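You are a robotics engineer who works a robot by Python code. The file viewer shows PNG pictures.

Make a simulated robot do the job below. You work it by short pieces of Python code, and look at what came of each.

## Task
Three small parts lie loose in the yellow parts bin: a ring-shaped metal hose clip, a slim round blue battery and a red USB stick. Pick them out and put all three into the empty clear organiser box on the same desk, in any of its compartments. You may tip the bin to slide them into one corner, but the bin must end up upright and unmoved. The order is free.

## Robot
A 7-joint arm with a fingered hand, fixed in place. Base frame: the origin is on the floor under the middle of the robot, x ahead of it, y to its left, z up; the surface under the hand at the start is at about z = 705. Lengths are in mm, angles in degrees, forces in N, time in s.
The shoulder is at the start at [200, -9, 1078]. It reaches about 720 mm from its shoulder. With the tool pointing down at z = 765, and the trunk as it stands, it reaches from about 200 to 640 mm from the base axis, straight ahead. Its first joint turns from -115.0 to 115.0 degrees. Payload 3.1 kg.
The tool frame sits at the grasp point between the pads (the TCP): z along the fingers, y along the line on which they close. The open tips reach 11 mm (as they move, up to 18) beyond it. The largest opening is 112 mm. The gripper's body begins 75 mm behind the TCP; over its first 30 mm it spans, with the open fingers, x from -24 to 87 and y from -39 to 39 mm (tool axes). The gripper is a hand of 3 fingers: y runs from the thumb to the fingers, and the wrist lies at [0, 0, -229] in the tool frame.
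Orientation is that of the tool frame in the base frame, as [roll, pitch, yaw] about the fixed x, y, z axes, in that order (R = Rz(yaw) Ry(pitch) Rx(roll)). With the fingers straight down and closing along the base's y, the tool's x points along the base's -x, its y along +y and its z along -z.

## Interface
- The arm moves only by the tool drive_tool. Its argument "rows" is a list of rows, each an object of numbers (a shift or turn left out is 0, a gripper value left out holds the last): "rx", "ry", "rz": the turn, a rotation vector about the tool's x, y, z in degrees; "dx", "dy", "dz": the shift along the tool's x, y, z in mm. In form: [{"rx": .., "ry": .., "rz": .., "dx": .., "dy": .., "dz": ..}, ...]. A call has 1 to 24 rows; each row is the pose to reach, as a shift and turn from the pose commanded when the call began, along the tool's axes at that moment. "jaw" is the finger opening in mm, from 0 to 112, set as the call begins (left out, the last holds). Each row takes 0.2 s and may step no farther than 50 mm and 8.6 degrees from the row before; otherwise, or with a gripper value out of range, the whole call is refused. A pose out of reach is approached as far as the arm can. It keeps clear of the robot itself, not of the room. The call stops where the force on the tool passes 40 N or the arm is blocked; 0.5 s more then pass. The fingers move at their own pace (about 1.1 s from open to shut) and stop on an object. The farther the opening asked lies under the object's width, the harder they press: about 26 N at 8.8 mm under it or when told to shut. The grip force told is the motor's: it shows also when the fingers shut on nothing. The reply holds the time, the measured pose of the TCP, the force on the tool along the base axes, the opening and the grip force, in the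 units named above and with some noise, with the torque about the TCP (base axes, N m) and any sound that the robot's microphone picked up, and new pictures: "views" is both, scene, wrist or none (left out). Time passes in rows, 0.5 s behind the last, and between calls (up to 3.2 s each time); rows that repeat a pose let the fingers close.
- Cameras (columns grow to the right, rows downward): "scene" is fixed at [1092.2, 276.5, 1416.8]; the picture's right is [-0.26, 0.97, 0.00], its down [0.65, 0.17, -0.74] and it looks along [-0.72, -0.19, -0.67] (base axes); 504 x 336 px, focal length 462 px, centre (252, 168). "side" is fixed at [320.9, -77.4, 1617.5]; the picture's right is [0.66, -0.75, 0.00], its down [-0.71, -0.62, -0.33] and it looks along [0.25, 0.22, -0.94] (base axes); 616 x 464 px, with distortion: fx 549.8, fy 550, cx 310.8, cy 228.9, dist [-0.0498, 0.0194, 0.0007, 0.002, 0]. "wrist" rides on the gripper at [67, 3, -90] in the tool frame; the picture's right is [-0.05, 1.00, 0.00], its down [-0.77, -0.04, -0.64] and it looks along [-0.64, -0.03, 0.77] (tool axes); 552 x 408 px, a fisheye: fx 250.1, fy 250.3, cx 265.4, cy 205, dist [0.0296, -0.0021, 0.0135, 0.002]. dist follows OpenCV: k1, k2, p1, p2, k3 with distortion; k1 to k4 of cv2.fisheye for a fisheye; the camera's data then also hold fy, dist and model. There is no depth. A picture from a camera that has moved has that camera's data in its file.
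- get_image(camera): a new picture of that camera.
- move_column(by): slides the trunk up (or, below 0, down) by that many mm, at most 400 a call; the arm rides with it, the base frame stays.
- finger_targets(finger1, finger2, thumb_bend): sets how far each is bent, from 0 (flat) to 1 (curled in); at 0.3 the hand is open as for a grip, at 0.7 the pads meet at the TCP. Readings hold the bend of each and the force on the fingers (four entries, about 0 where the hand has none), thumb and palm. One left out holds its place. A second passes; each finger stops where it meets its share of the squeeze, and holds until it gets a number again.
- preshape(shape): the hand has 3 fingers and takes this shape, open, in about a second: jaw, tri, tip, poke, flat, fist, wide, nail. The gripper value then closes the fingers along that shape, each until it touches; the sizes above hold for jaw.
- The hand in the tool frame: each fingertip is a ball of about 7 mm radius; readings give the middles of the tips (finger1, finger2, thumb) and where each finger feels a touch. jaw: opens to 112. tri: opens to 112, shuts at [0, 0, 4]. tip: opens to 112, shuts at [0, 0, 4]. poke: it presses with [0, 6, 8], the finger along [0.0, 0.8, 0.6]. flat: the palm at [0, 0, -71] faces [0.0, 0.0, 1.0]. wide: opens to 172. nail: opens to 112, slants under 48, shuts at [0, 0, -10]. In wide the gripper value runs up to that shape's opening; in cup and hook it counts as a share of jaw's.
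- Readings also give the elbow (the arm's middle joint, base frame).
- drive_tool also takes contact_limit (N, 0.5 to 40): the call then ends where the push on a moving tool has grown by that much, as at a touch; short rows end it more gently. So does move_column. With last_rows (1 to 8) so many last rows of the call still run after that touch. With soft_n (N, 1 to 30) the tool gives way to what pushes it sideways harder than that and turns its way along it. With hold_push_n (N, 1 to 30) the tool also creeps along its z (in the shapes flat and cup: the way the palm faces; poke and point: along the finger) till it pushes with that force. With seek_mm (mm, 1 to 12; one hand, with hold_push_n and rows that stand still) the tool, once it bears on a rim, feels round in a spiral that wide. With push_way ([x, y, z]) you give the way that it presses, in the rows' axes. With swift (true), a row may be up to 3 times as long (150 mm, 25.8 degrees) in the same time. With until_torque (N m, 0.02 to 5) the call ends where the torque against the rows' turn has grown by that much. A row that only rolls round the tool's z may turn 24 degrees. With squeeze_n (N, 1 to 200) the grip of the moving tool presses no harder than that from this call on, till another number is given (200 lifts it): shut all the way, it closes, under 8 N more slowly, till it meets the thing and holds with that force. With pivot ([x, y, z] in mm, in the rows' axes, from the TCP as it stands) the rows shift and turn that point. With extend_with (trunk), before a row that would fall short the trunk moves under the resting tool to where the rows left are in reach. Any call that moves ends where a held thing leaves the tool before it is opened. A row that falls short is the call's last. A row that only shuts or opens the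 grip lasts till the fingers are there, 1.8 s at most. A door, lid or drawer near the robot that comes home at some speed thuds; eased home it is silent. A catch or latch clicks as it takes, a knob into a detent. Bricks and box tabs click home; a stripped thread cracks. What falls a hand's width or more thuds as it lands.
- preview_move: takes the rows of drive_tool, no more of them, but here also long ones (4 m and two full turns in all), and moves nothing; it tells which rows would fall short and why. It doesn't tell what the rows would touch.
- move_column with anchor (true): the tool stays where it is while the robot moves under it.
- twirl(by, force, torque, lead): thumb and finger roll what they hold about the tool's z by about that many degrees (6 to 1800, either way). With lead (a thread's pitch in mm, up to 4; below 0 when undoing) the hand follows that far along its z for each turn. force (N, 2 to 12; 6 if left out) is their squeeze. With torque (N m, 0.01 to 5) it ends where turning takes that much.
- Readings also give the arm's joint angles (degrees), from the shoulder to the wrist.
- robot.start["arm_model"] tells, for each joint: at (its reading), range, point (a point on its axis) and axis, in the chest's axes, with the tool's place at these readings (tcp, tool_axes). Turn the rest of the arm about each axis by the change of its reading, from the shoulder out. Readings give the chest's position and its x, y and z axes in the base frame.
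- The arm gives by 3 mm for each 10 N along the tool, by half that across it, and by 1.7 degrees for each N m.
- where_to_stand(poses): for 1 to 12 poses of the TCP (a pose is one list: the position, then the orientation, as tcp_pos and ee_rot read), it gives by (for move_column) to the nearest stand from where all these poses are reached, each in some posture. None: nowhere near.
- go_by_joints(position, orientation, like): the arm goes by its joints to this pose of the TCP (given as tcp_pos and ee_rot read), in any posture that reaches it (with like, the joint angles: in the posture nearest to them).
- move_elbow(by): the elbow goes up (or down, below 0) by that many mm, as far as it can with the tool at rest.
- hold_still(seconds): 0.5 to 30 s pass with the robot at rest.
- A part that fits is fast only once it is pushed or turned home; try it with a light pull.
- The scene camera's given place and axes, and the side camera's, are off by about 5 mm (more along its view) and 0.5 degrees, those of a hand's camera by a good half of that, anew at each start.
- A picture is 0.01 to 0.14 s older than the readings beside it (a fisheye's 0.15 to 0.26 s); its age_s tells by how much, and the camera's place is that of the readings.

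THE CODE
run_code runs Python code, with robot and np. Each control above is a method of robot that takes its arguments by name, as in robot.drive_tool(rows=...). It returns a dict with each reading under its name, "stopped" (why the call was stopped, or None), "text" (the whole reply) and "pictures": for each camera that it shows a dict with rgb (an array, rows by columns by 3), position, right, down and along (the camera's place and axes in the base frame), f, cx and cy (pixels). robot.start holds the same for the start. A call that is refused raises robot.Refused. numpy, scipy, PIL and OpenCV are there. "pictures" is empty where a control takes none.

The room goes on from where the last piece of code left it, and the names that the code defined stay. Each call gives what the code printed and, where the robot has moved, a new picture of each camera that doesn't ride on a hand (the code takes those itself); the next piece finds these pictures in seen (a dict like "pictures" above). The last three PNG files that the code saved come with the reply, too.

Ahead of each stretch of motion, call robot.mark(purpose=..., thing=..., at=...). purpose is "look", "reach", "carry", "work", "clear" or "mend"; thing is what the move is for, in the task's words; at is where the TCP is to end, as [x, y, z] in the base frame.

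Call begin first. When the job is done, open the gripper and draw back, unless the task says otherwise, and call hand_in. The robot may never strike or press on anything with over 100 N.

Request:
begin()

```text
The code runs in /workdir/runs/start0.
t: 0.0
tcp_pos: [449.4, 231.5, 1054.7]
ee_rot: [-180.0, 0.0, 179.9]
force: [-0.8, 0.6, 0.5]
torque: [0.03, -0.02, 0.02]
gripper_width: 111.7
grip_force: 0.0
shape: jaw
bend: [0.3, 0.3, 0.3]
finger forces: [0.0, 0.0, 0.1, 0.0, 0.0, 0.0]
fingertips: [[9.3, 62.7, 5.3], [-10.3, 62.6, 5.1], [0.0, -62.4, 3.9]]
joint angles: [3.7, -47.6, 21.2, 82.3, 0.0, 76.4, -46.1]
elbow: [285.2, 72.1, 1305.2]
trunk travel left (down, up): [-675.0, 315.0]
chest position: [1.9, 1.3, 1097.9]
chest axes: [[1.0, -0.0002, -0.0015], [0.0002, 1.0, -0.0018], [0.0015, 0.0018, 1.0]]
at 0 s; pictures: scene, side
```

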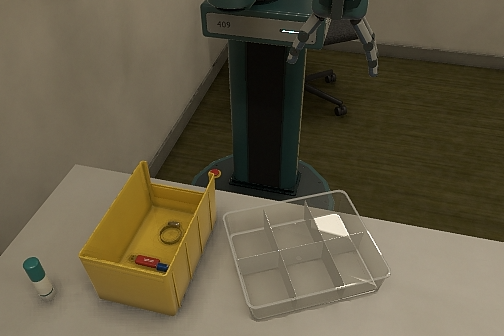

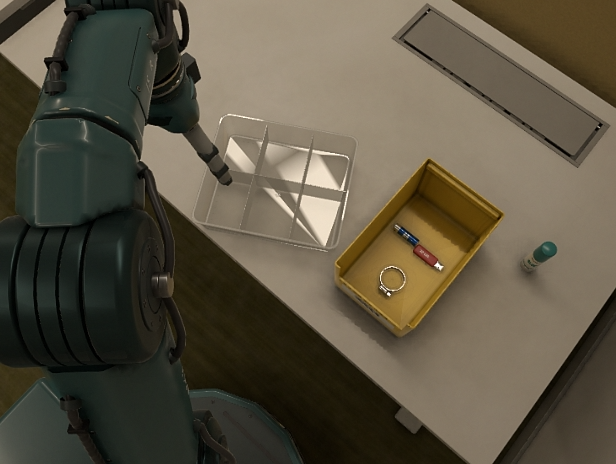

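```python
from PIL import Image
import cv2, json
print(robot.start.keys())
for k,v in robot.start.items():
    if k not in('pictures','text'): print(k,v)
P={}
for c in ['scene','side','wrist']:
    r=robot.get_image(camera=c)
    p=r['pictures'][c]; P[c]=p
    print(c,{k:v for k,v in p.items() if k!='rgb'})
def crop(p,box,s,name):
    im=Image.fromarray(p['rgb']).crop(box); im=im.resize((im.width*s,im.height*s),Image.BICUBIC); im.save(name)
crop(P['side'],(320,145,520,345),5,'a.png')
crop(P['scene'],(65,150,235,325),6,'b.png')
crop(P['wrist'],(0,0,552,408),2,'c.png')
```

```text
dict_keys(['stopped', 'text', 't', 'tcp_pos', 'ee_rot', 'force', 'torque', 'gripper_width', 'grip_force', 'shape', 'bend', 'finger forces', 'fingertips', 'joint angles', 'elbow', 'trunk travel left (down, up)', 'chest position', 'chest axes', 'pictures', 'arm_model'])
stopped None
t 0.0
tcp_pos [449.4, 231.5, 1054.7]
ee_rot [-180.0, 0.0, 179.9]
force [-0.8, 0.6, 0.5]
torque [0.03, -0.02, 0.02]
gripper_width 111.7
grip_force 0.0
shape jaw
bend [0.3, 0.3, 0.3]
finger forces [0.0, 0.0, 0.1, 0.0, 0.0, 0.0]
fingertips [[9.3, 62.7, 5.3], [-10.3, 62.6, 5.1], [0.0, -62.4, 3.9]]
joint angles [3.7, -47.6, 21.2, 82.3, 0.0, 76.4, -46.1]
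elbow [285.2, 72.1, 1305.2]
trunk travel left (down, up) [-675.0, 315.0]
chest position [1.9, 1.3, 1097.9]
chest axes [[1.0, -0.0002, -0.0015], [0.0002, 1.0, -0.0018], [0.0015, 0.0018, 1.0]]
arm_model {'at': [3.71, -47.56, 21.22, 82.31, 0.01, 76.42, -46.14], 'range': [[-112.0, 112.0], [-135.0, 135.0], [-18.0, 155.0], [2.0, 147.0], [-164.0, 164.0], [-115.0, 115.0], [-172.0, 172.0]], 'point': [[58.5, -1.8, -99.8], [198.1, -11.1, -19.6], [198.1, -11.1, 0.4], [281.7, 69.2, 208.1], [338.3, 123.5, 223.7], [446.7, 227.6, 187.9], [446.8, 227.8, 117.9]], 'axis': [[0.0015, 0.0018, -1.0], [0.0015, 0.0018, -1.0], [-0.6927, 0.7212, 0.0003], [-0.6927, 0.7212, 0.0003], [0.7015, 0.6739, -0.2318], [-0.6927, 0.7212, 0.0005], [0.0019, 0.0025, -1.0]], 'slides': [False, False, False, False, False, False, False], 'tcp': [447.1, 228.2, -40.8], 'tool_axes': [[-1.0, 0.0002, -0.0019], [0.0002, 1.0, 0.0025], [0.0019, 0.0025, -1.0]]}
scene {'position': array([1092.2,  276.5, 1416.8]), 'right': array([-0.2562,  0.9666,  0.    ]), 'down': array([ 0.6477,  0.1717, -0.7423]), 'along': array([-0.7175, -0.1901, -0.6701]), 'f': 461.6, 'cx': 252.0, 'cy': 168.0, 'age_s': 0.033}
side {'position': array([ 320.9,  -77.4, 1617.5]), 'right': array([ 0.6617, -0.7498,  0.    ]), 'down': array([-0.7074, -0.6243, -0.3314]), 'along': array([ 0.2485,  0.2193, -0.9435]), 'f': 549.8, 'cx': 310.8, 'cy': 228.9, 'fy': 550.0, 'dist': array([-0.0498,  0.0194,  0.0007,  0.002 ,  0.    ]), 'model': 'radial', 'age_s': 0.014}
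wrist {'position': array([ 383.9,  236.5, 1145.2]), 'right': array([ 0.0478,  0.9989, -0.0017]), 'down': array([ 0.7714, -0.0358,  0.6354]), 'along': array([ 0.6345, -0.0316, -0.7722]), 'f': 250.1, 'cx': 265.4, 'cy': 205.0, 'fy': 250.3, 'dist': array([ 0.0296, -0.0021,  0.0135,  0.002 ]), 'model': 'fisheye', 'age_s': 0.184}
at 0 s; pictures: a.png, b.png, c.png
```

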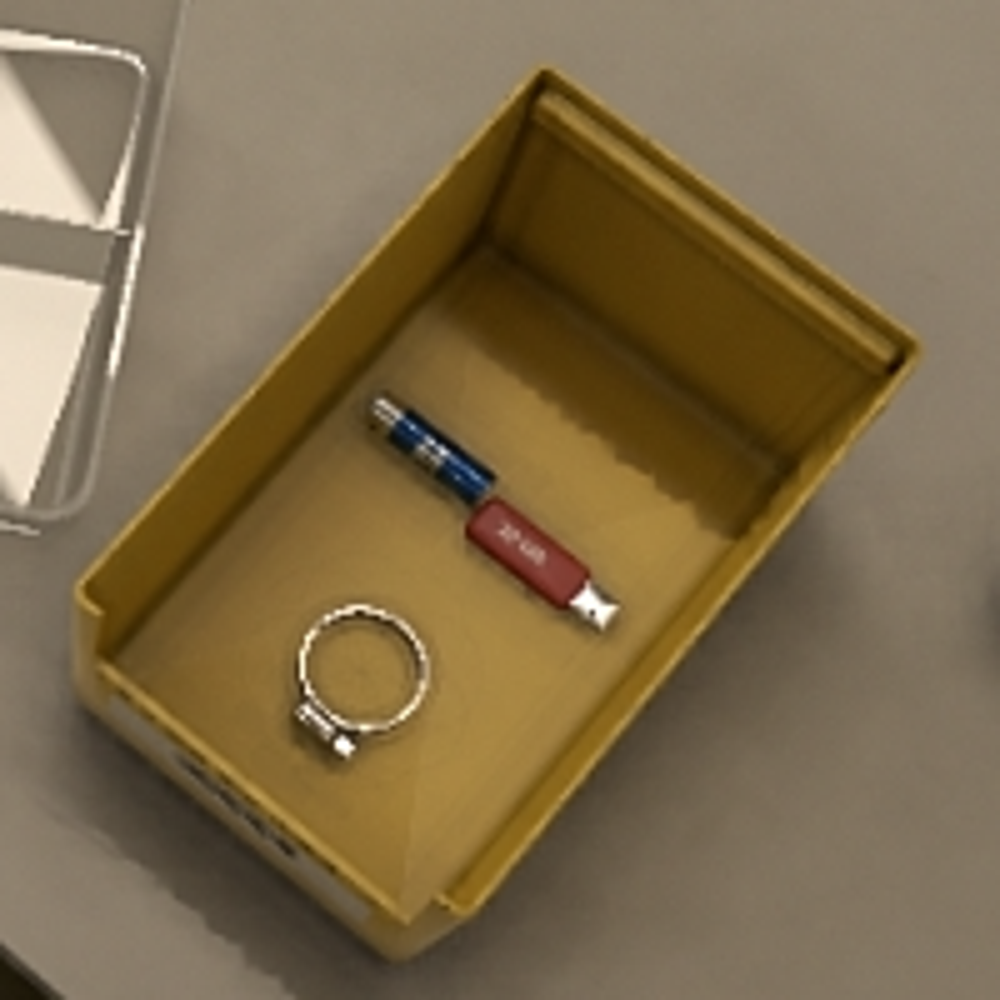

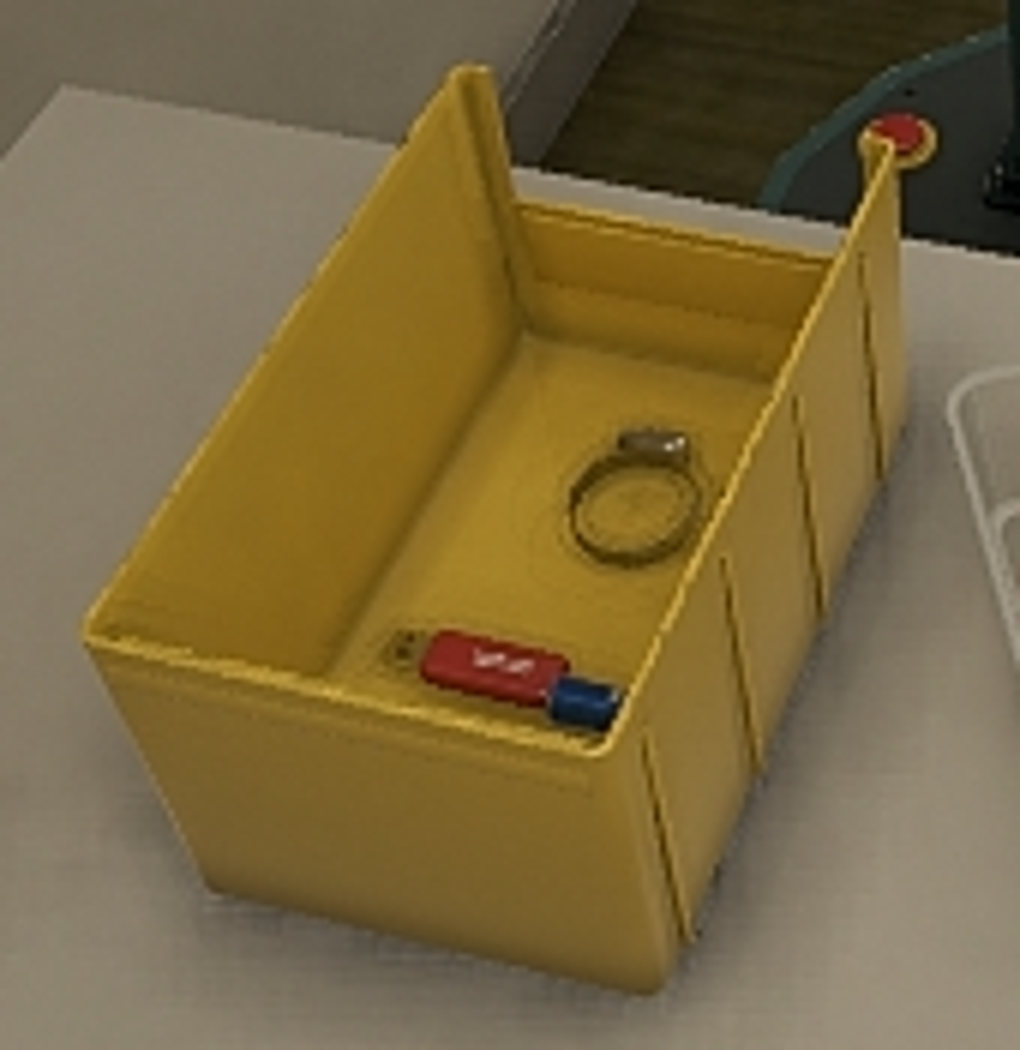

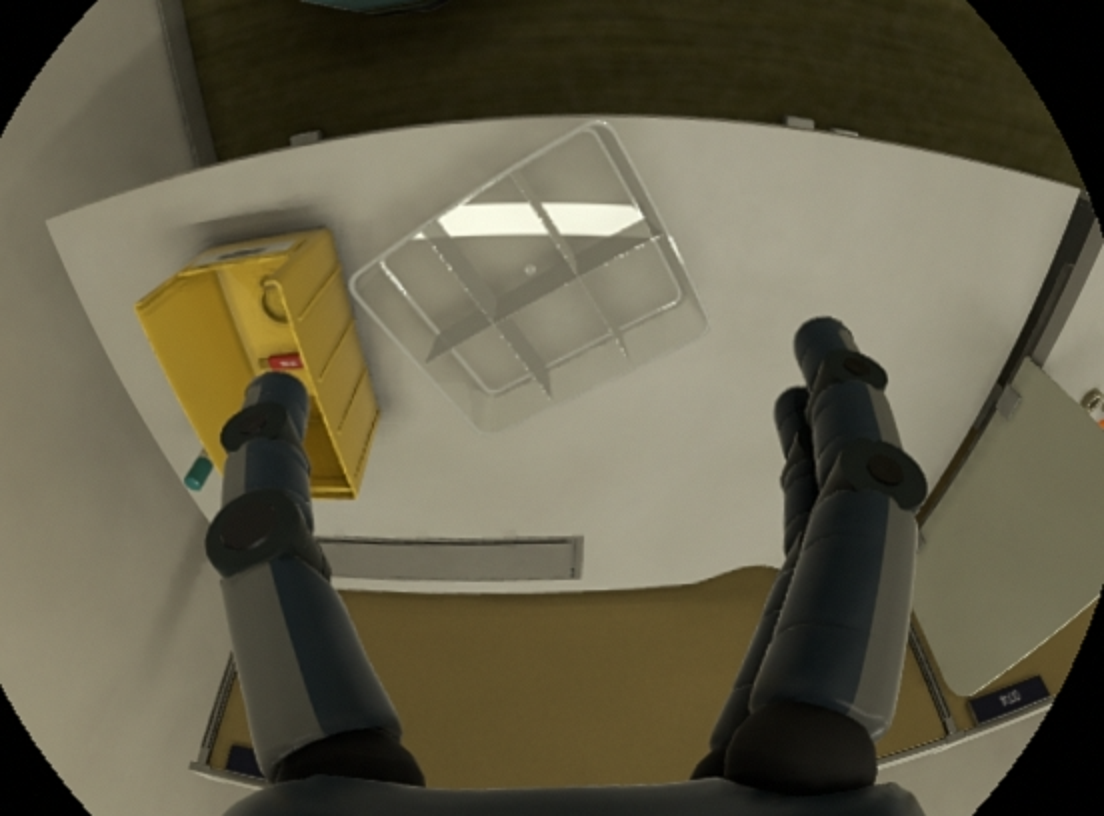

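```python
from scipy.spatial.transform import Rotation as Rot
from scipy.optimize import least_squares
np.set_printoptions(precision=1,suppress=True,linewidth=160)
def Km(p): return np.array([[p['f'],0,p['cx']],[0,p.get('fy',p['f']),p['cy']],[0,0,1.]])
def Rm(p):
    M=np.array([p['right'],p['down'],p['along']],float); u,s,vt=np.linalg.svd(M); return u@vt
def ray(p,uv):
    a=np.array([[uv]],float)
    if p.get('model')=='fisheye': n=cv2.fisheye.undistortPoints(a,Km(p),np.array(p['dist'],float))[0,0]
    elif 'dist' in p: n=cv2.undistortPoints(a,Km(p),np.array(p['dist'],float))[0,0]
    else: n=np.array([(uv[0]-p['cx'])/p['f'],(uv[1]-p['cy'])/p['f']])
    d=Rm(p).T@np.array([n[0],n[1],1]); return d/np.linalg.norm(d)
def proj(p,X):
    X=np.atleast_2d(np.array(X,float)); c=(X-p['position'])@Rm(p).T
    if p.get('model')=='fisheye':
        r=np.hypot(c[:,0],c[:,1]); th=np.arctan2(r,c[:,2]); k=p['dist']
        td=th*(1+k[0]*th**2+k[1]*th**4+k[2]*th**6+k[3]*th**8)
        return np.c_[p['f']*td*c[:,0]/r+p['cx'],p['fy']*td*c[:,1]/r+p['cy']]
    d=np.array(p['dist'],float) if 'dist' in p else np.zeros(5)
    return cv2.projectPoints(c,np.zeros(3),np.zeros(3),Km(p),d)[0][:,0]
def onz(p,uv,z):
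    d=ray(p,uv); return p['position']+d*(z-p['position'][2])/d[2]
def tri(*obs):
    A=np.zeros((3,3));b=np.zeros(3)
    for p,uv in obs:
        d=ray(p,uv);M=np.eye(3)-np.outer(d,d);A+=M;b+=M@p['position']
    X=np.linalg.solve(A,b)
    return X,[round(float(np.linalg.norm(np.cross(X-p['position'],ray(p,uv)))),1) for p,uv in obs]
sd=lambda u,v:(P['side'],(320+u/5-.5,145+v/5-.5))
sc=lambda u,v:(P['scene'],(65+u/6-.5,150+v/6-.5))
wr=lambda u,v:(P['wrist'],(u/2-.5,v/2-.5))
print('far left top',tri(sd(545,68),sc(605,755),wr(356,497)))
print('far right top',tri(sd(920,345),sc(85,632)))
print('near left top',tri(sd(78,590),sc(890,140),wr(272,281)))
print('near right top',tri(sd(465,912),sc(452,70),wr(138,305)))
print('ring',tri(sd(364,668),sc(636,508)))
print('usb',tri(sd(525,548),sc(500,660)))
print('usb tip',tri(sd(612,618),sc(390,645)))
print('front lip right',tri(sd(410,920),sc(520,205)))
print('screw',tri(sd(325,728),sc(652,440)))
for n,uv in dict(ring=(364,668),bat0=(376,405),bat1=(487,488),usb0=(480,515),usb1=(580,592),usb2=(612,618),fl=(485,245)).items():
    print(n,onz(*sd(*uv),715))
print('bin foot',onz(*sc(210,888),705),onz(*sc(660,995),705))
crop(P['side'],(180,100,380,265),5,'a.png')
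crop(P['scene'],(210,180,400,330),5,'b.png')
```

```text
far left top (array([737. ,  46. , 837.8]), [3.2, 2.9, 0.7])
far right top (array([736.8, -97.5, 839.4]), [2.6, 2.6])
near left top (array([507.7,  44.4, 840.1]), [3.4, 2.6, 1.3])
near right top (array([509.9, -99.4, 836.5]), [2.7, 2.2, 2.6])
ring (array([578.5, -26. , 726.5]), [3.9, 3.9])
usb (array([646.4, -41.6, 729.2]), [3.4, 3.4])
usb tip (array([647.5, -78.3, 725.7]), [3.5, 3.5])
front lip right (array([509.9, -88.4, 782.3]), [4.2, 4.2])
screw (array([553.2, -29.8, 730.4]), [3.4, 3.4])
ring [583.6 -29.  715. ]
bat0 [660.1  26.8 715. ]
bat1 [661.7 -20.9 715. ]
usb0 [652.4 -25.1 715. ]
usb1 [653.2 -67.7 715. ]
usb2 [653.1 -81.4 715. ]
fl [733.4  35.4 715. ]
bin foot [726.6 -97.3 705. ] [725.1  42.9 705. ]
at 0 s; pictures: a.png, b.png
```

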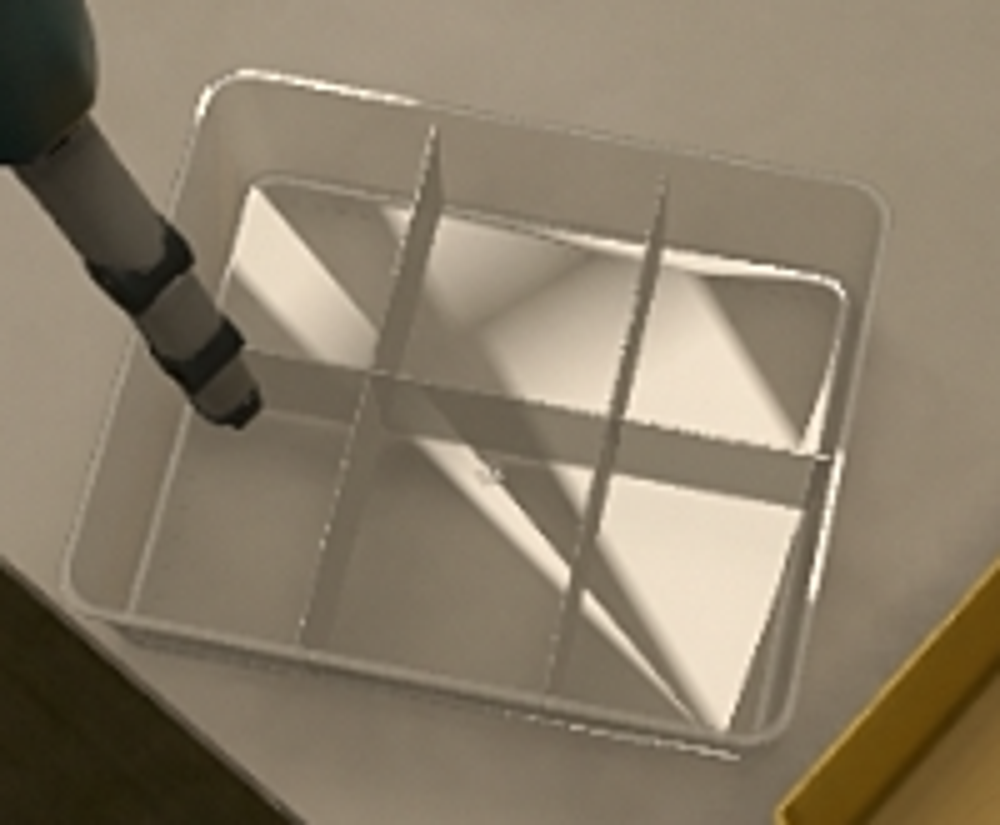

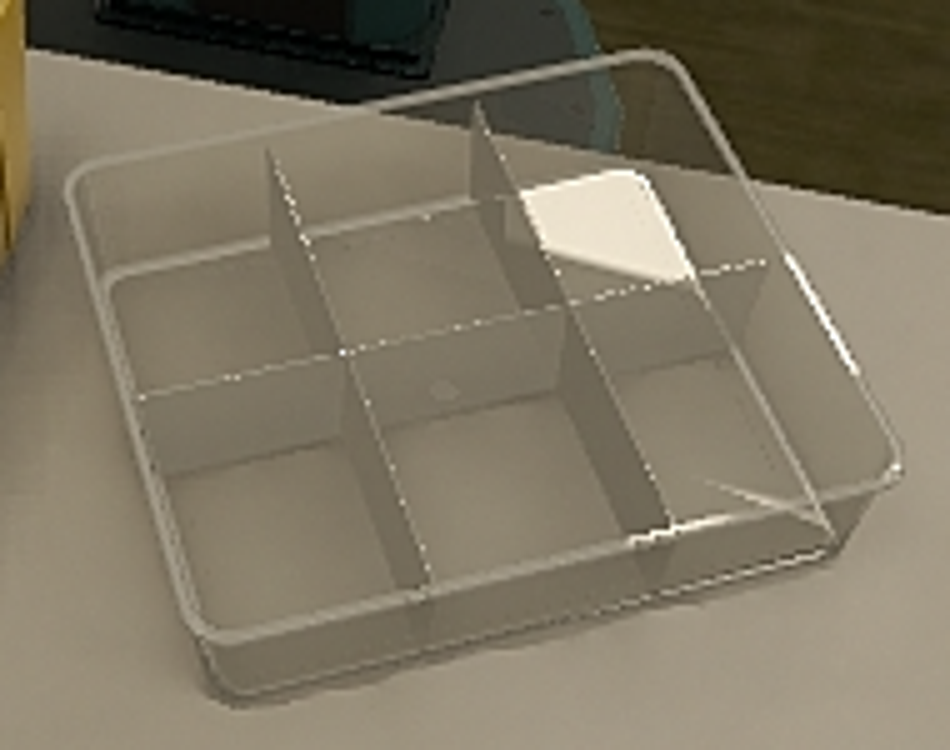

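```python
def avg(c,n=6):
    ps=[robot.get_image(camera=c)['pictures'][c] for _ in range(n)]
    p=dict(ps[-1]); p['rgb']=np.mean([q['rgb'].astype(float) for q in ps],0).round().astype(np.uint8)
    for k in('position','right','down','along'): p[k]=np.mean([q[k] for q in ps],0)
    return p
P0={c:avg(c) for c in ['scene','side','wrist']}
crop(P0['scene'],(270,0,400,90),8,'a.png')
crop(P0['side'],(120,20,260,200),6,'b.png')
crop(P0['side'],(380,0,616,300),4,'c.png')
for yaw in (180,90,-90,0):
  for x,y,z in ((660,4,705),(652,-50,705),(583,-28,705)):
    try:
        r=robot.where_to_stand(poses=[[x,y,z,180,0,yaw]]); print(yaw,x,y,r['text'])
    except Exception as e: print(e)
```

```text
180 660 4 by: -100.0
180 652 -50 by: -100.0
180 583 -28 by: -100.0
90 660 4 by: -100.0
90 652 -50 by: -100.0
90 583 -28 by: -100.0
-90 660 4 by: None
-90 652 -50 by: -100.0
-90 583 -28 by: -100.0
0 660 4 by: -100.0
0 652 -50 by: -100.0
0 583 -28 by: -100.0
at 0 s; pictures: scene, side, a.png, b.png, c.png
```

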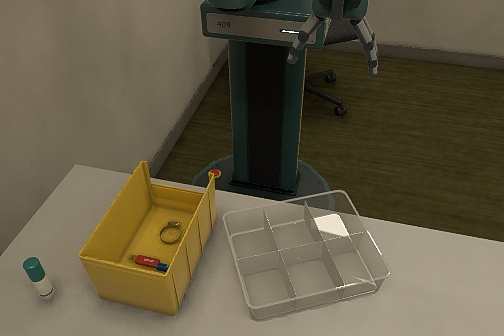

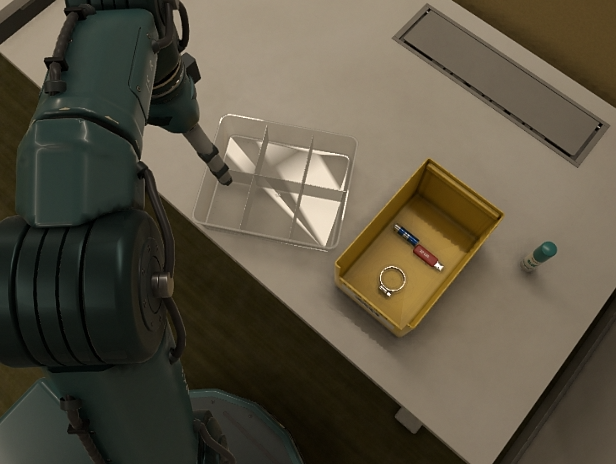

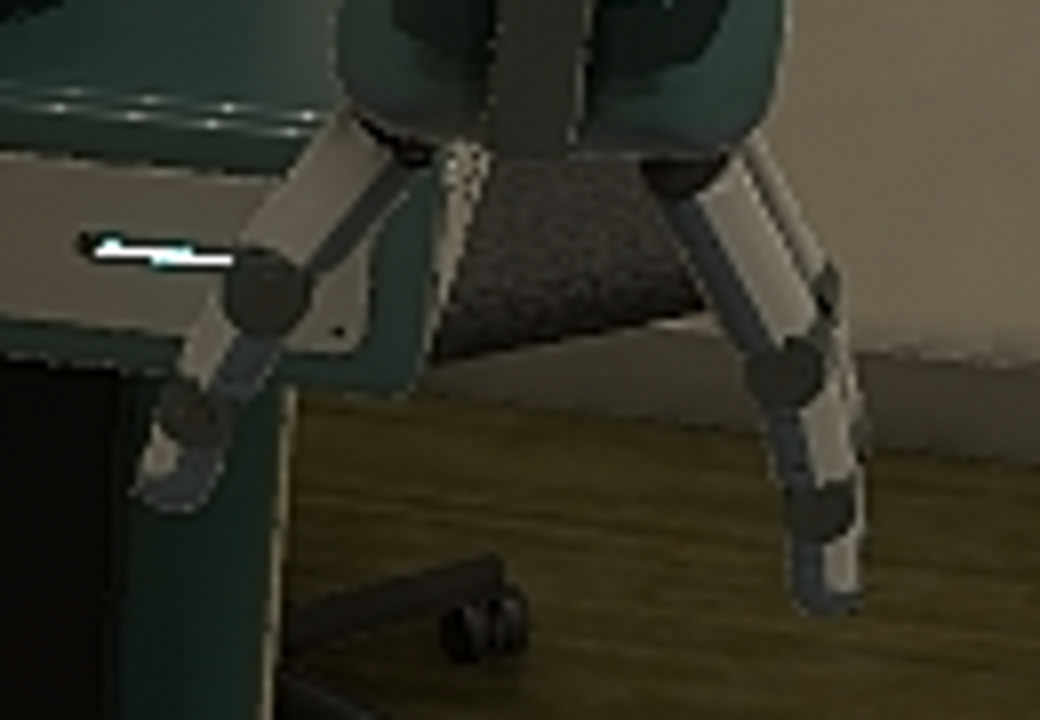

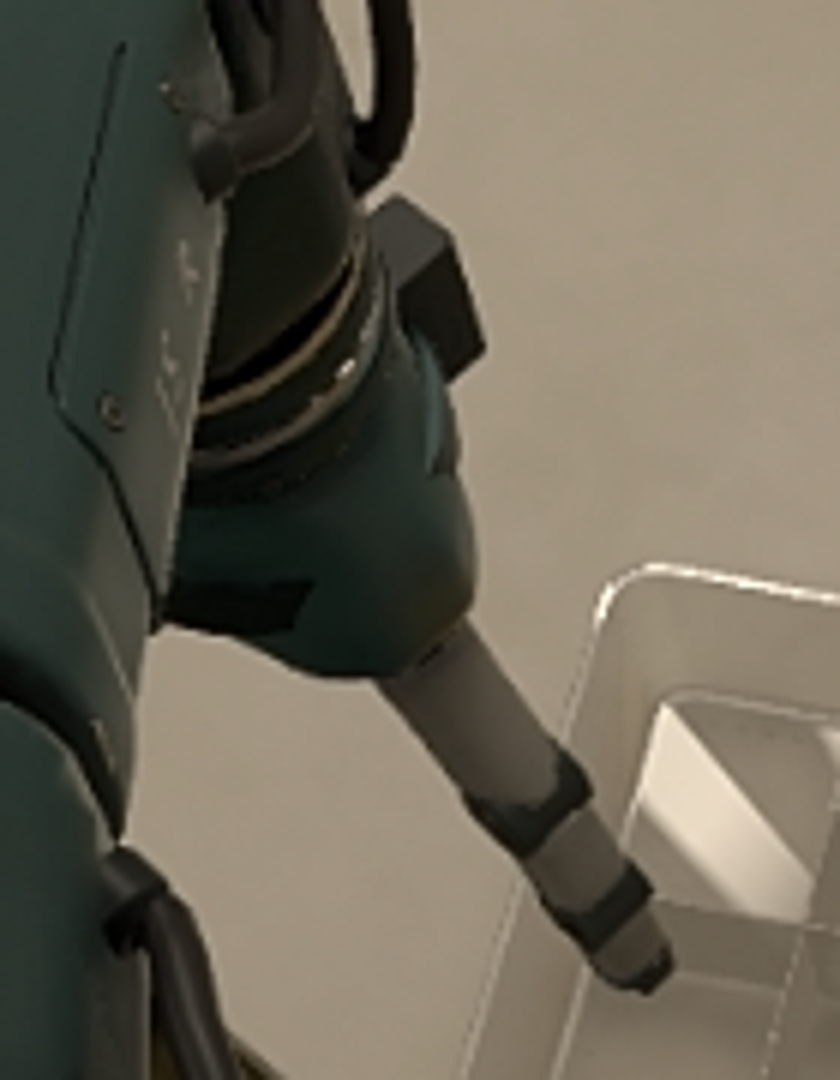

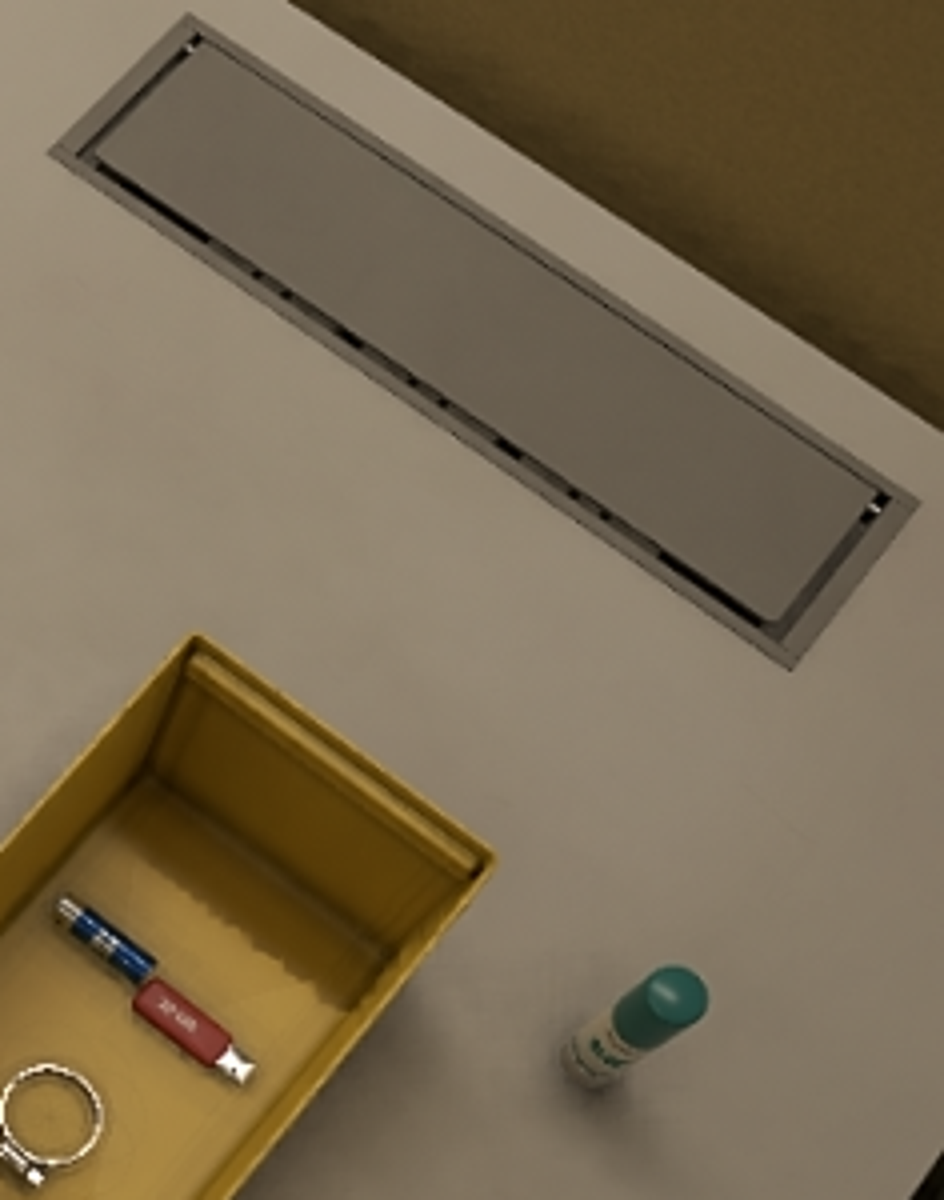

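```python
def S5(u,v,o=(320,145),s=5): return (o[0]+u/s-.5,o[1]+v/s-.5)
W=lambda u,v:(u/2-.5,v/2-.5)
sd_=lambda u,v:S5(u,v); sc_=lambda u,v:S5(u,v,(65,150),6)
sb=lambda u,v:S5(u,v,(180,100),5); cb=lambda u,v:S5(u,v,(210,180),5); sh=lambda u,v:S5(u,v,(380,0),4)
obs={
'FL':dict(side=sd_(545,70),scene=sc_(605,752),wrist=W(356,497)),
'FR':dict(side=sd_(918,346),scene=sc_(87,632)),
'NL':dict(side=sd_(80,590),scene=sc_(890,140),wrist=W(272,281)),
'NR':dict(side=sd_(465,912),scene=sc_(452,70),wrist=W(139,305)),
'ring':dict(side=sd_(364,668),scene=sc_(636,505)),
'usb':dict(side=sd_(523,545),scene=sc_(503,660),wrist=W(287,362)),
'lip':dict(side=sd_(410,920),scene=sc_(520,205)),
'h1':dict(side=sh(48,152),wrist=W(583,535)),
'h2':dict(side=sh(188,12),wrist=W(582,581)),
'glue':dict(side=sh(678,995),scene=(31,262.5),wrist=W(193,481)),
'x1':dict(side=sb(372,374),scene=cb(570,303),wrist=W(574,272)),
'x2':dict(side=sb(620,415),scene=cb(345,352),wrist=W(494,320)),
'dot':dict(side=sb(488,473),scene=cb(443,390),wrist=W(530,270)),
'tc':dict(scene=sc_(62,88),wrist=W(47,219)),
'thumb':dict(scene=S5(178,478,(270,0),8),side=S5(632,958,(120,20),6)),
'f2':dict(scene=S5(825,582,(270,0),8)),
'bNR':dict(side=sb(780,738),scene=cb(72,178),wrist=W(352,282)),
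'bFR':dict(side=sb(878,195),scene=cb(205,636)),
'bFL':dict(side=sb(218,82),scene=cb(898,472)),
'bNL':dict(side=sb(72,600),scene=cb(668,57),wrist=W(603,122)),
}
fix={'thumb':np.array([449.4,169.1,1050.8]),'f2':np.array([459.7,294.1,1049.6])}
zfix={'h1':706,'h2':706,'tc':705}
cams=['side','scene','wrist']; names=list(obs)
def adj(p,d):
    q=dict(p); R=Rot.from_rotvec(np.radians(d[3:6])).as_matrix()
    q['position']=p['position']+d[:3]
    for k in('right','down','along'): q[k]=R@p[k]
    return q
X0=[fix[n] if n in fix else tri(*[(P0[c],uv) for c,uv in obs[n].items()])[0] for n in names]
def res(v):
    r=[];C={}
    for i,c in enumerate(cams):
        d=v[6*i:6*i+6];C[c]=adj(P0[c],d);s=.6 if c=='wrist' else 1
        r+=list(d[:3]/(5*s))+list(d[3:]/(.5*s))
    for j,n in enumerate(names):
        X=v[18+3*j:21+3*j]
        for c,uv in obs[n].items(): r+=list((proj(C[c],X)[0]-uv)/.6)
        if n in fix: r+=list((X-fix[n])/1.5)
        if n in zfix: r.append((X[2]-zfix[n])/2)
    return np.array(r)
s=least_squares(res,np.r_[np.zeros(18),np.ravel(X0)],loss='soft_l1')
np.set_printoptions(precision=2)
print(s.cost,s.x[:18].reshape(3,6))
D={c:s.x[6*i:6*i+6] for i,c in enumerate(cams)}
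C={c:adj(P0[c],D[c]) for c in cams}
G={n:s.x[18+3*j:21+3*j] for j,n in enumerate(names)}
np.set_printoptions(precision=1)
for n in names: print(n,G[n],[ (c,np.round(proj(C[c],G[n])[0]-uv,1)) for c,uv in obs[n].items()])
for n,uv in dict(ring=(364,668),screw0=(300,708),screw1=(352,752),bat0=(376,405),bat1=(487,488),usb0=(480,515),usb1=(580,592),usb2=(612,618)).items():
    print(n,onz(C['side'],sd_(*uv),716))
print('floor fl',onz(C['side'],sd_(485,245),709))
print('bin foot',onz(C['scene'],sc_(210,888),705),onz(C['scene'],sc_(660,995),705))
```

```text
25.964463174588715 [[-1.18  2.27  1.04  0.02  0.18 -0.4 ]
 [ 1.05  1.26 -0.93 -0.33 -0.58 -0.02]
 [ 2.67 -1.92 -4.09 -0.05  0.37  0.08]]
FL [739.  44. 830.] [('side', array([-0.1, -0.4])), ('scene', array([-0.3, -0.1])), ('wrist', array([-0.1, -0.5]))]
FR [ 738.6 -100.3  830.4] [('side', array([0.1, 0. ])), ('scene', array([0.1, 0. ]))]
NL [509.2  43.3 832.4] [('side', array([0.2, 0.5])), ('scene', array([ 0. , -0.5])), ('wrist', array([1.5, 0.2]))]
NR [ 510.7 -101.1  828.8] [('side', array([ 0.7, -0.3])), ('scene', array([1.3, 0.3])), ('wrist', array([-0.8, -0.5]))]
ring [579.5 -28.1 716.2] [('side', array([-0.1, -0. ])), ('scene', array([-0.1,  0. ]))]
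usb [648.4 -43.1 719.4] [('side', array([0.3, 0. ])), ('scene', array([-0. , -0.2])), ('wrist', array([ 0.6, -0.1]))]
lip [510.3 -90.9 771.2] [('side', array([-0.2, -0. ])), ('scene', array([-0.3,  0. ]))]
h1 [972.8 280.7 706.2] [('side', array([0.1, 0.1])), ('wrist', array([0.2, 0.1]))]
h2 [1091.   281.3  706.6] [('side', array([ 0. , -0.3])), ('wrist', array([-0.2, -1.3]))]
glue [ 753.6 -188.3  800. ] [('side', array([-0.4,  0.1])), ('scene', array([-0.3,  0. ])), ('wrist', array([0. , 0.2]))]
x1 [554.2 262.1 756.4] [('side', array([-0.2,  1.2])), ('scene', array([-0.4,  0. ])), ('wrist', array([0.9, 0.8]))]
x2 [597.4 189.7 758. ] [('side', array([-1.7,  0.4])), ('scene', array([0.2, 0.3])), ('wrist', array([-0.6,  1.6]))]
dot [568.4 222.9 710.1] [('side', array([ 0.5, -0.2])), ('scene', array([ 0.5, -0.1])), ('wrist', array([-0.2, -0.3]))]
tc [ 432.8 -326.9  704.1] [('scene', array([ 0. , -0.3])), ('wrist', array([0.1, 0.1]))]
thumb [ 449.4  168.8 1050.5] [('scene', array([-0.1, -0. ])), ('side', array([-0.1, -0.1]))]
f2 [ 459.2  294.5 1050.7] [('scene', array([-0.1,  0.2]))]
bNR [546.4  72.3 761.6] [('side', array([-0.4, -0.2])), ('scene', array([-0.2,  0.2])), ('wrist', array([-0.3, -0. ]))]
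bFR [720.6 172.2 764.6] [('side', array([0.7, 0.2])), ('scene', array([ 0.6, -0.1]))]
bFL [602.3 380.  762.5] [('side', array([0.5, 0.2])), ('scene', array([ 0.5, -0.1]))]
bNL [429.1 281.9 763.8] [('side', array([-0.6, -1.1])), ('scene', array([-0.4,  0.3])), ('wrist', array([-0.4, -0.3]))]
ring [579.7 -28.2 716. ]
screw0 [554.7 -20.5 716. ]
screw1 [554.4 -43.1 716. ]
bat0 [656.4  27.  716. ]
bat1 [657.6 -20.8 716. ]
usb0 [648.3 -24.9 716. ]
usb1 [648.8 -67.4 716. ]
usb2 [648.6 -81.1 716. ]
floor fl [732.7  35.8 709. ]
bin foot [735.9 -98.8 705. ] [734.9  41.3 705. ]
at 0 s; pictures: none, as the robot has not moved
```

```python
AM=robot.start['arm_model']
def fk(q,chest=np.array([1.9,1.3,1097.9])):
    T=np.eye(4);pts=[]
    for i in range(7):
        a=np.array(AM['axis'][i]);a=a/np.linalg.norm(a);p=np.array(AM['point'][i])
        pts.append(T[:3,:3]@p+T[:3,3]+chest)
        R=Rot.from_rotvec(a*np.radians(q[i]-AM['at'][i])).as_matrix();M=np.eye(4);M[:3,:3]=R;M[:3,3]=p-R@p;T=T@M
    return T[:3,:3]@np.array(AM['tcp'])+T[:3,3]+chest,T[:3,:3]@np.array(AM['tool_axes']).T,np.array(pts)
for e in (2,10,15,20,25,30,40,50):
    t,R,pts=fk([0,0,90,e,0,90,0]); print(e,np.linalg.norm(pts[5]-pts[2]),pts[2],pts[5])
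from scipy.interpolate import CubicSpline, PchipInterpolator
from scipy.spatial.transform import Slerp
def RR(yaw,lean=0,tilt=0):
    # fingers down; lean: tips forward (+x); tilt: tips toward +y
    return Rot.from_euler('x',tilt,degrees=True)*Rot.from_euler('y',-lean,degrees=True)*Rot.from_euler('xyz',[180,0,yaw],degrees=True)
last=robot.start
def pose(r=None):
    r=r or last; return np.array(r['tcp_pos'],float),Rot.from_euler('xyz',r['ee_rot'],degrees=True)
def torows(ps,Rs,base=None):
    p0,R0=base or pose(); rows=[]
    for p,R in zip(ps,Rs):
        d=R0.inv().apply(np.array(p)-p0); w=np.degrees((R0.inv()*R).as_rotvec())
        rows.append(dict(dx=float(d[0]),dy=float(d[1]),dz=float(d[2]),rx=float(w[0]),ry=float(w[1]),rz=float(w[2])))
    return rows
def show(r):
    global last; last=r; print(r['text'])
print(robot.where_to_stand(poses=[[657,3,703,180,0,-80],[649,-52,703,180,0,90],[640,-30,860,180,0,90]])['text'])
for z in (-120,-140,-160,-200): print(z,onz(C['side'],S5(440,290,(120,20),6),1054.7-z))
```

```text
2 463.77409508372494 [ 200.3   -0.8 1098.3] [ 664.    -0.8 1091. ]
10 466.738686987136 [ 200.3   -0.8 1098.3] [ 665.4   -0.7 1059. ]
15 467.4376580219966 [ 200.3   -0.8 1098.3] [ 664.    -0.7 1039. ]
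20 467.24711169137424 [ 200.3   -0.8 1098.3] [ 660.8   -0.7 1019.2]
25 466.1674110502314 [ 200.3   -0.8 1098.3] [655.9  -0.6 999.8]
30 464.20061330258926 [ 200.3   -0.8 1098.3] [649.4  -0.6 980.8]
40 457.6223996165939 [ 200.3   -0.8 1098.3] [631.5  -0.5 945. ]
50 447.56258458402874 [ 200.3   -0.8 1098.3] [607.7  -0.5 912.9]
by: -100.0
-120 [ 485.   220.6 1174.7]
-140 [ 477.6  207.3 1194.7]
-160 [ 470.1  193.9 1214.7]
-200 [ 455.2  167.3 1254.7]
at 0 s; pictures: scene, side
```

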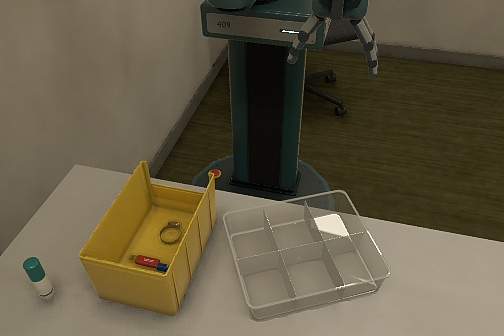

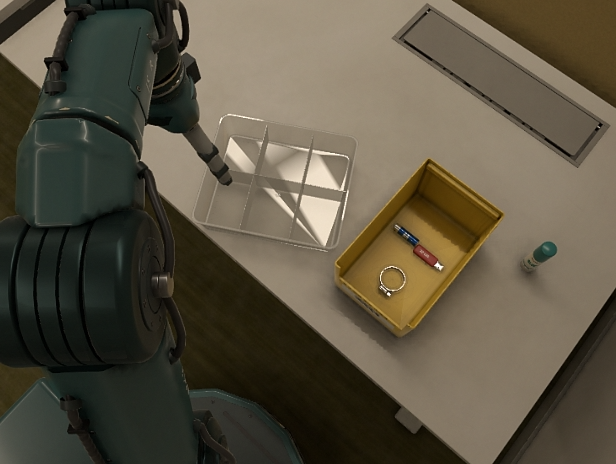

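```python
def path(wps,speed=30.,rstep=8.0,ease=True,nmin=3):
    # wps: list of (pos, yaw, lean, tilt) after the start entry; smooth curve with gentle ends
    A=np.array([list(w[0])+list(w[1:])+[0]*(4-len(w)) for w in wps],float)
    seg=np.maximum(np.linalg.norm(np.diff(A[:,:3],axis=0),axis=1)/speed,np.linalg.norm(np.diff(A[:,3:],axis=0),axis=1)/rstep)
    s=np.r_[0,np.cumsum(np.maximum(seg,1e-3))]; f=PchipInterpolator(s,A)
    u=np.linspace(0,s[-1],600);B=f(u)
    c=np.r_[0,np.cumsum(np.maximum(np.linalg.norm(np.diff(B[:,:3],axis=0),axis=1)/speed,np.linalg.norm(np.diff(B[:,3:],axis=0),axis=1)/rstep))]
    n=max(nmin,int(np.ceil(c[-1]))+(2 if ease else 0))
    w=np.ones(n)
    if ease and n>=4: w[0]=w[-1]=.35; w[1]=w[-2]=.8
    tt=np.cumsum(w)/w.sum()*c[-1]; B=f(np.interp(tt,c,u))
    return [b[:3] for b in B],[RR(*b[3:]) for b in B]
robot.mark(purpose='reach',thing='hose clip',at=[579.6,-28.3,815])
show(robot.move_column(by=-120))
p,R=pose()
Pm=avg('scene',4); crop(Pm,(260,0,400,150),7,'a.png'); Rm0=last
ps,Rs=path([(p,180),([520,70,895],180),([570,-20,862],180),([579.6,-28.3,815],180)],speed=36)
rows=torows(ps,Rs); print(np.array(ps)); print(robot.preview_move(rows=rows)['text'])
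```

```text
t: 2.0
tcp_pos: [449.8, 232.8, 936.1]
ee_rot: [-180.0, 0.0, 179.9]
force: [-0.5, 0.4, -0.4]
torque: [0.03, -0.02, -0.01]
gripper_width: 111.7
grip_force: 0.0
shape: jaw
bend: [0.3, 0.3, 0.3]
finger forces: [0.0, 0.1, 0.0, 0.0, 0.0, 0.1]
fingertips: [[9.3, 62.7, 5.3], [-10.3, 62.6, 5.1], [0.0, -62.4, 3.9]]
joint angles: [4.0, -47.9, 21.4, 82.1, 0.0, 76.6, -46.1]
elbow: [283.7, 71.5, 1187.3]
trunk travel left (down, up): [-555.0, 435.0]
chest position: [0.9, 1.6, 978.9]
chest axes: [[1.0, 0.0, -0.0014], [0.0, 1.0, -0.0018], [0.0014, 0.0018, 1.0]]
[[453.7 222.1 934. ]
 [463.  197.8 929. ]
 [475.2 167.8 922. ]
 [488.  138.2 914.5]
 [501.3 109.  906.5]
 [515.   80.1 898.1]
 [529.3  51.4 890.1]
 [544.1  22.6 883.2]
 [559.6  -5.1 873.9]
 [573.5 -23.6 852.1]
 [578.3 -27.8 826.5]
 [579.6 -28.3 815. ]]
every row is in reach
fingertips at the last pose, as now bent (base frame): [[569.0, 32.0, 809.0], [589.0, 32.0, 809.0], [579.0, -93.0, 811.0]]
at 2 s; pictures: scene, side, a.png
```

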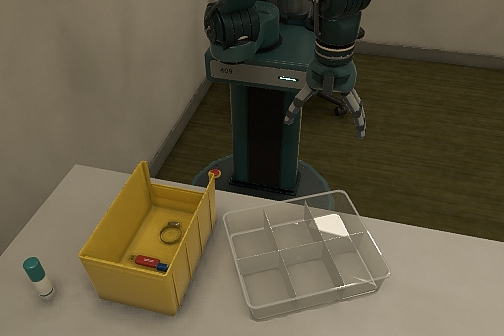

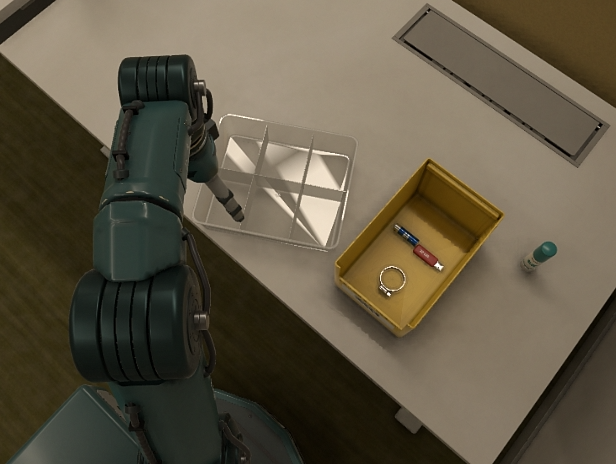

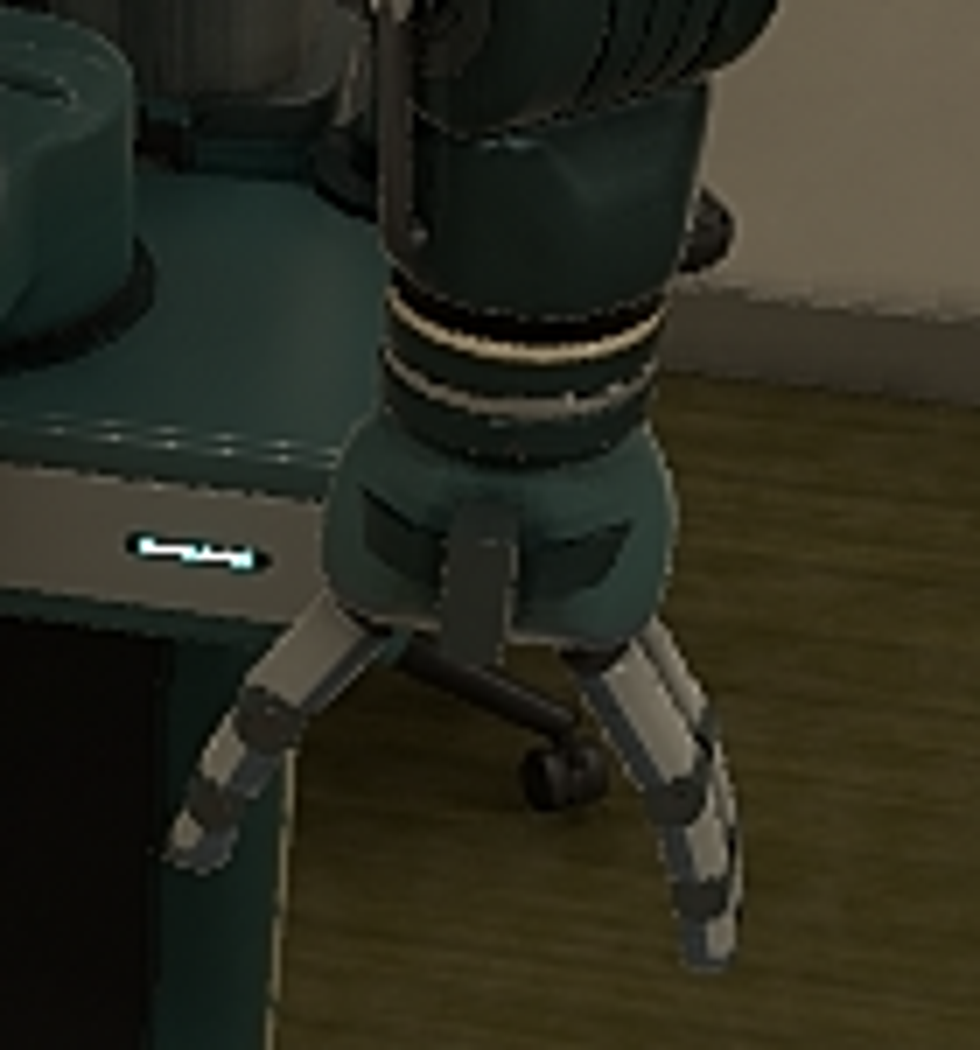

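```python
def ony(p,uv,y):
    d=ray(p,uv); return p['position']+d*(y-p['position'][1])/d[1]
for uv in ((480,542),(472,660),(485,505),(522,362),(525,465)):
    X=ony(C['scene'],S5(*uv,(260,0),7),232.8); print(uv,R.inv().apply(X-p))
r=robot.drive_tool(rows=rows,jaw=64); show(r)
W1=avg('wrist',5); W1r=last
crop(W1,(0,0,552,408),2,'a.png')
```

```text
(480, 542) [ -54.9    0.1 -124.7]
(472, 660) [-37.9   0.1 -85. ]
(485, 505) [ -53.3    0.1 -132.5]
(522, 362) [   2.9   -0.  -135.4]
(525, 465) [ 56.4  -0.1 -80.1]
t: 5.1
tcp_pos: [579.6, -29.7, 816.6]
ee_rot: [-180.0, 0.0, 179.9]
force: [0.5, -0.3, -0.1]
torque: [0.01, -0.02, 0.03]
gripper_width: 65.1
grip_force: 0.1
shape: jaw
bend: [0.47, 0.47, 0.46]
finger forces: [0.1, 0.0, 0.0, 0.1, 0.1, 0.0]
fingertips: [[9.4, 39.3, 4.2], [-10.0, 39.1, 4.0], [-0.5, -38.9, 4.5]]
joint angles: [27.0, -31.9, 41.8, 78.8, -0.1, 59.4, -85.0]
elbow: [364.1, -45.8, 1132.7]
joints allow a turn about the tool's z of: [270.0, -90.0]
trunk travel left (down, up): [-555.0, 435.0]
chest position: [2.2, 0.8, 979.0]
chest axes: [[1.0, 0.0, -0.002], [0.0, 1.0, -0.0006], [0.002, 0.0006, 1.0]]
at 5 s; pictures: scene, side, a.png
```

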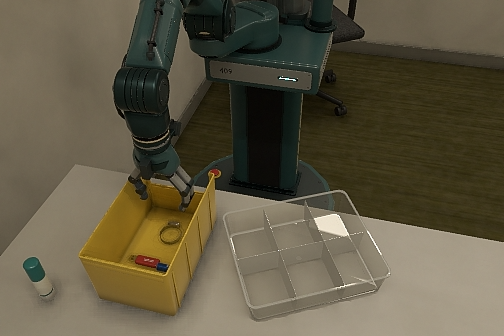

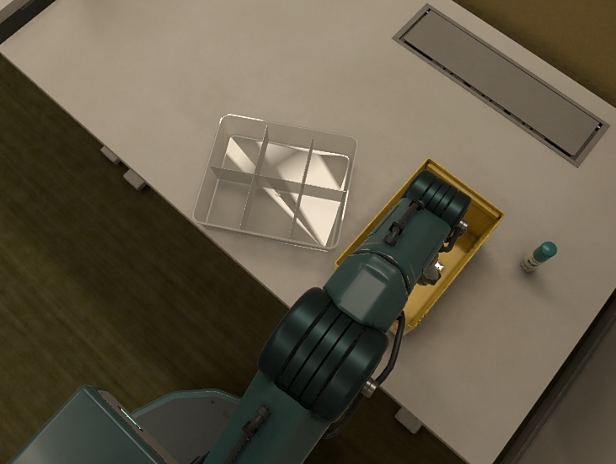

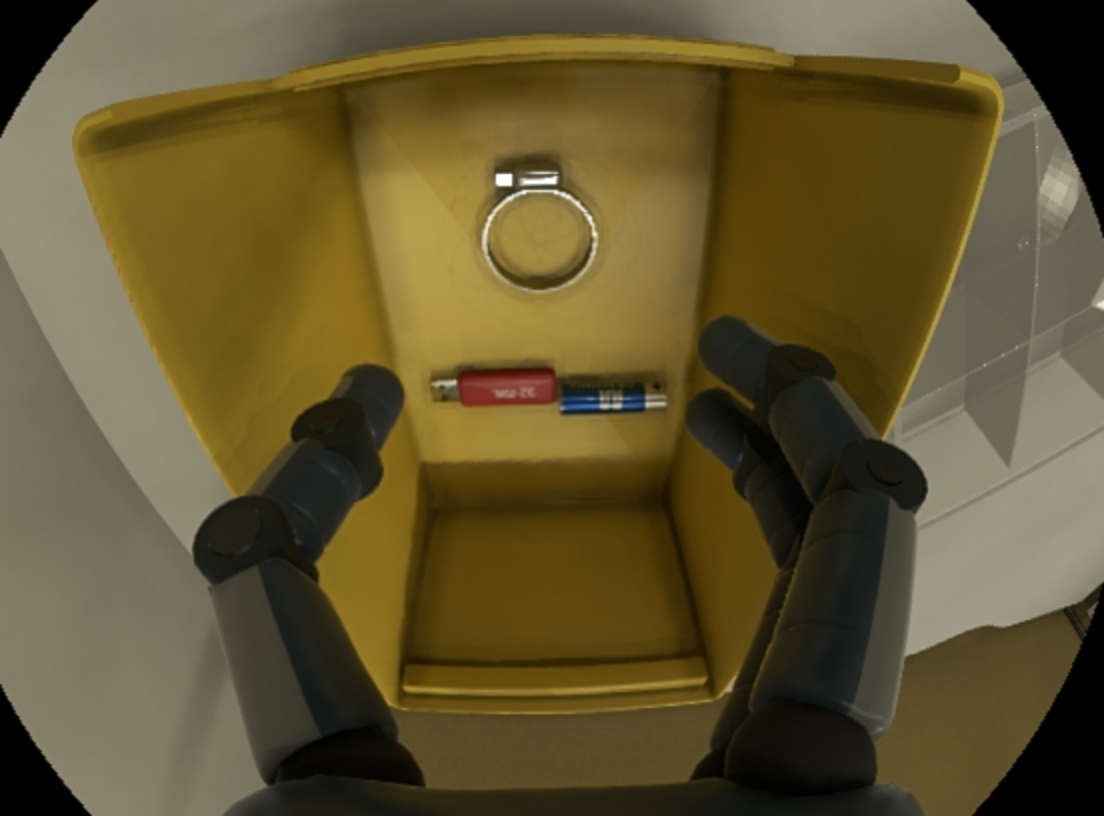

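```python
crop(W1,(205,70,345,220),7,'a.png')
Sc1=avg('scene',5); crop(Sc1,(100,90,230,250),7,'b.png')
R0=Rot.from_euler('xyz',robot.start['ee_rot'],degrees=True)
dW=np.r_[R0.inv().apply(D['wrist'][:3]),R0.inv().apply(D['wrist'][3:])]
def wadj(p,r,d=None):
    d=dW if d is None else d
    R=pose(r)[1]; return adj(p,np.r_[R.apply(d[:3]),R.apply(d[3:])])
for nm,Wc in (('raw',W1),('adj',wadj(W1,W1r))):
    print(nm,Wc['position'])
    for n,uv,z in (('ringL',(483,240),717),('ringR',(597,240),717),('ringT',(540,189),717),('ringB',(540,291),717),('usb0',(555,388),717),('usb1',(461,388),717),('usb2',(431,390),715),('bat0',(561,403),715),('bat1',(666,400),715),('FR',(395,708),830),('FL',(718,700),830),('NR',(80,125),830),('NL',(997,82),830),('ffl',(667,497),708),('ffr',(432,505),708)):
        print('  ',n,onz(Wc,W(*uv),z))
    p,R=pose(W1r); print(proj(Wc,p+R.apply(W1r['fingertips']))*2+1)
```

```text
raw [512.7 -25.  905.5]
   ringL [579.4 -47.7 717. ]
   ringR [581.4  -3.  717. ]
   ringT [560.  -24.5 717. ]
   ringB [603.1 -26.3 717. ]
   usb0 [653.5 -21.2 717. ]
   usb1 [651.4 -65.6 717. ]
   usb2 [653.2 -80.8 715. ]
   bat0 [664.2 -18.5 715. ]
   bat1 [664.7  33.7 715. ]
   FR [ 767.1 -107.5  830. ]
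   FL [769.3  57.6 830. ]
   NR [ 506.5 -103.6  830. ]
   NL [506.3  54.1 830. ]
   ffl [746.6  46.7 708. ]
   ffr [746.7 -98.7 708. ]
[[699.6 340.3]
 [687.2 408.3]
 [365.1 387.8]]
adj [515.4 -26.9 901.4]
   ringL [579.4 -49.2 717. ]
   ringR [581.2  -5.5 717. ]
   ringT [560.4 -26.6 717. ]
   ringB [602.4 -28.2 717. ]
   usb0 [651.3 -23.2 717. ]
   usb1 [649.3 -66.4 717. ]
   usb2 [651.2 -81.3 715. ]
   bat0 [661.7 -20.5 715. ]
   bat1 [662.1  30.2 715. ]
   FR [ 750.8 -103.1  830. ]
   FL [752.2  49.7 830. ]
   NR [ 509.1 -101.4  830. ]
   NL [508.8  47.8 830. ]
   ffl [741.4  42.9 708. ]
   ffr [741.7 -98.4 708. ]
[[714.8 343. ]
 [700.5 413.5]
 [365.5 391.5]]
at 5 s; pictures: a.png, b.png
```

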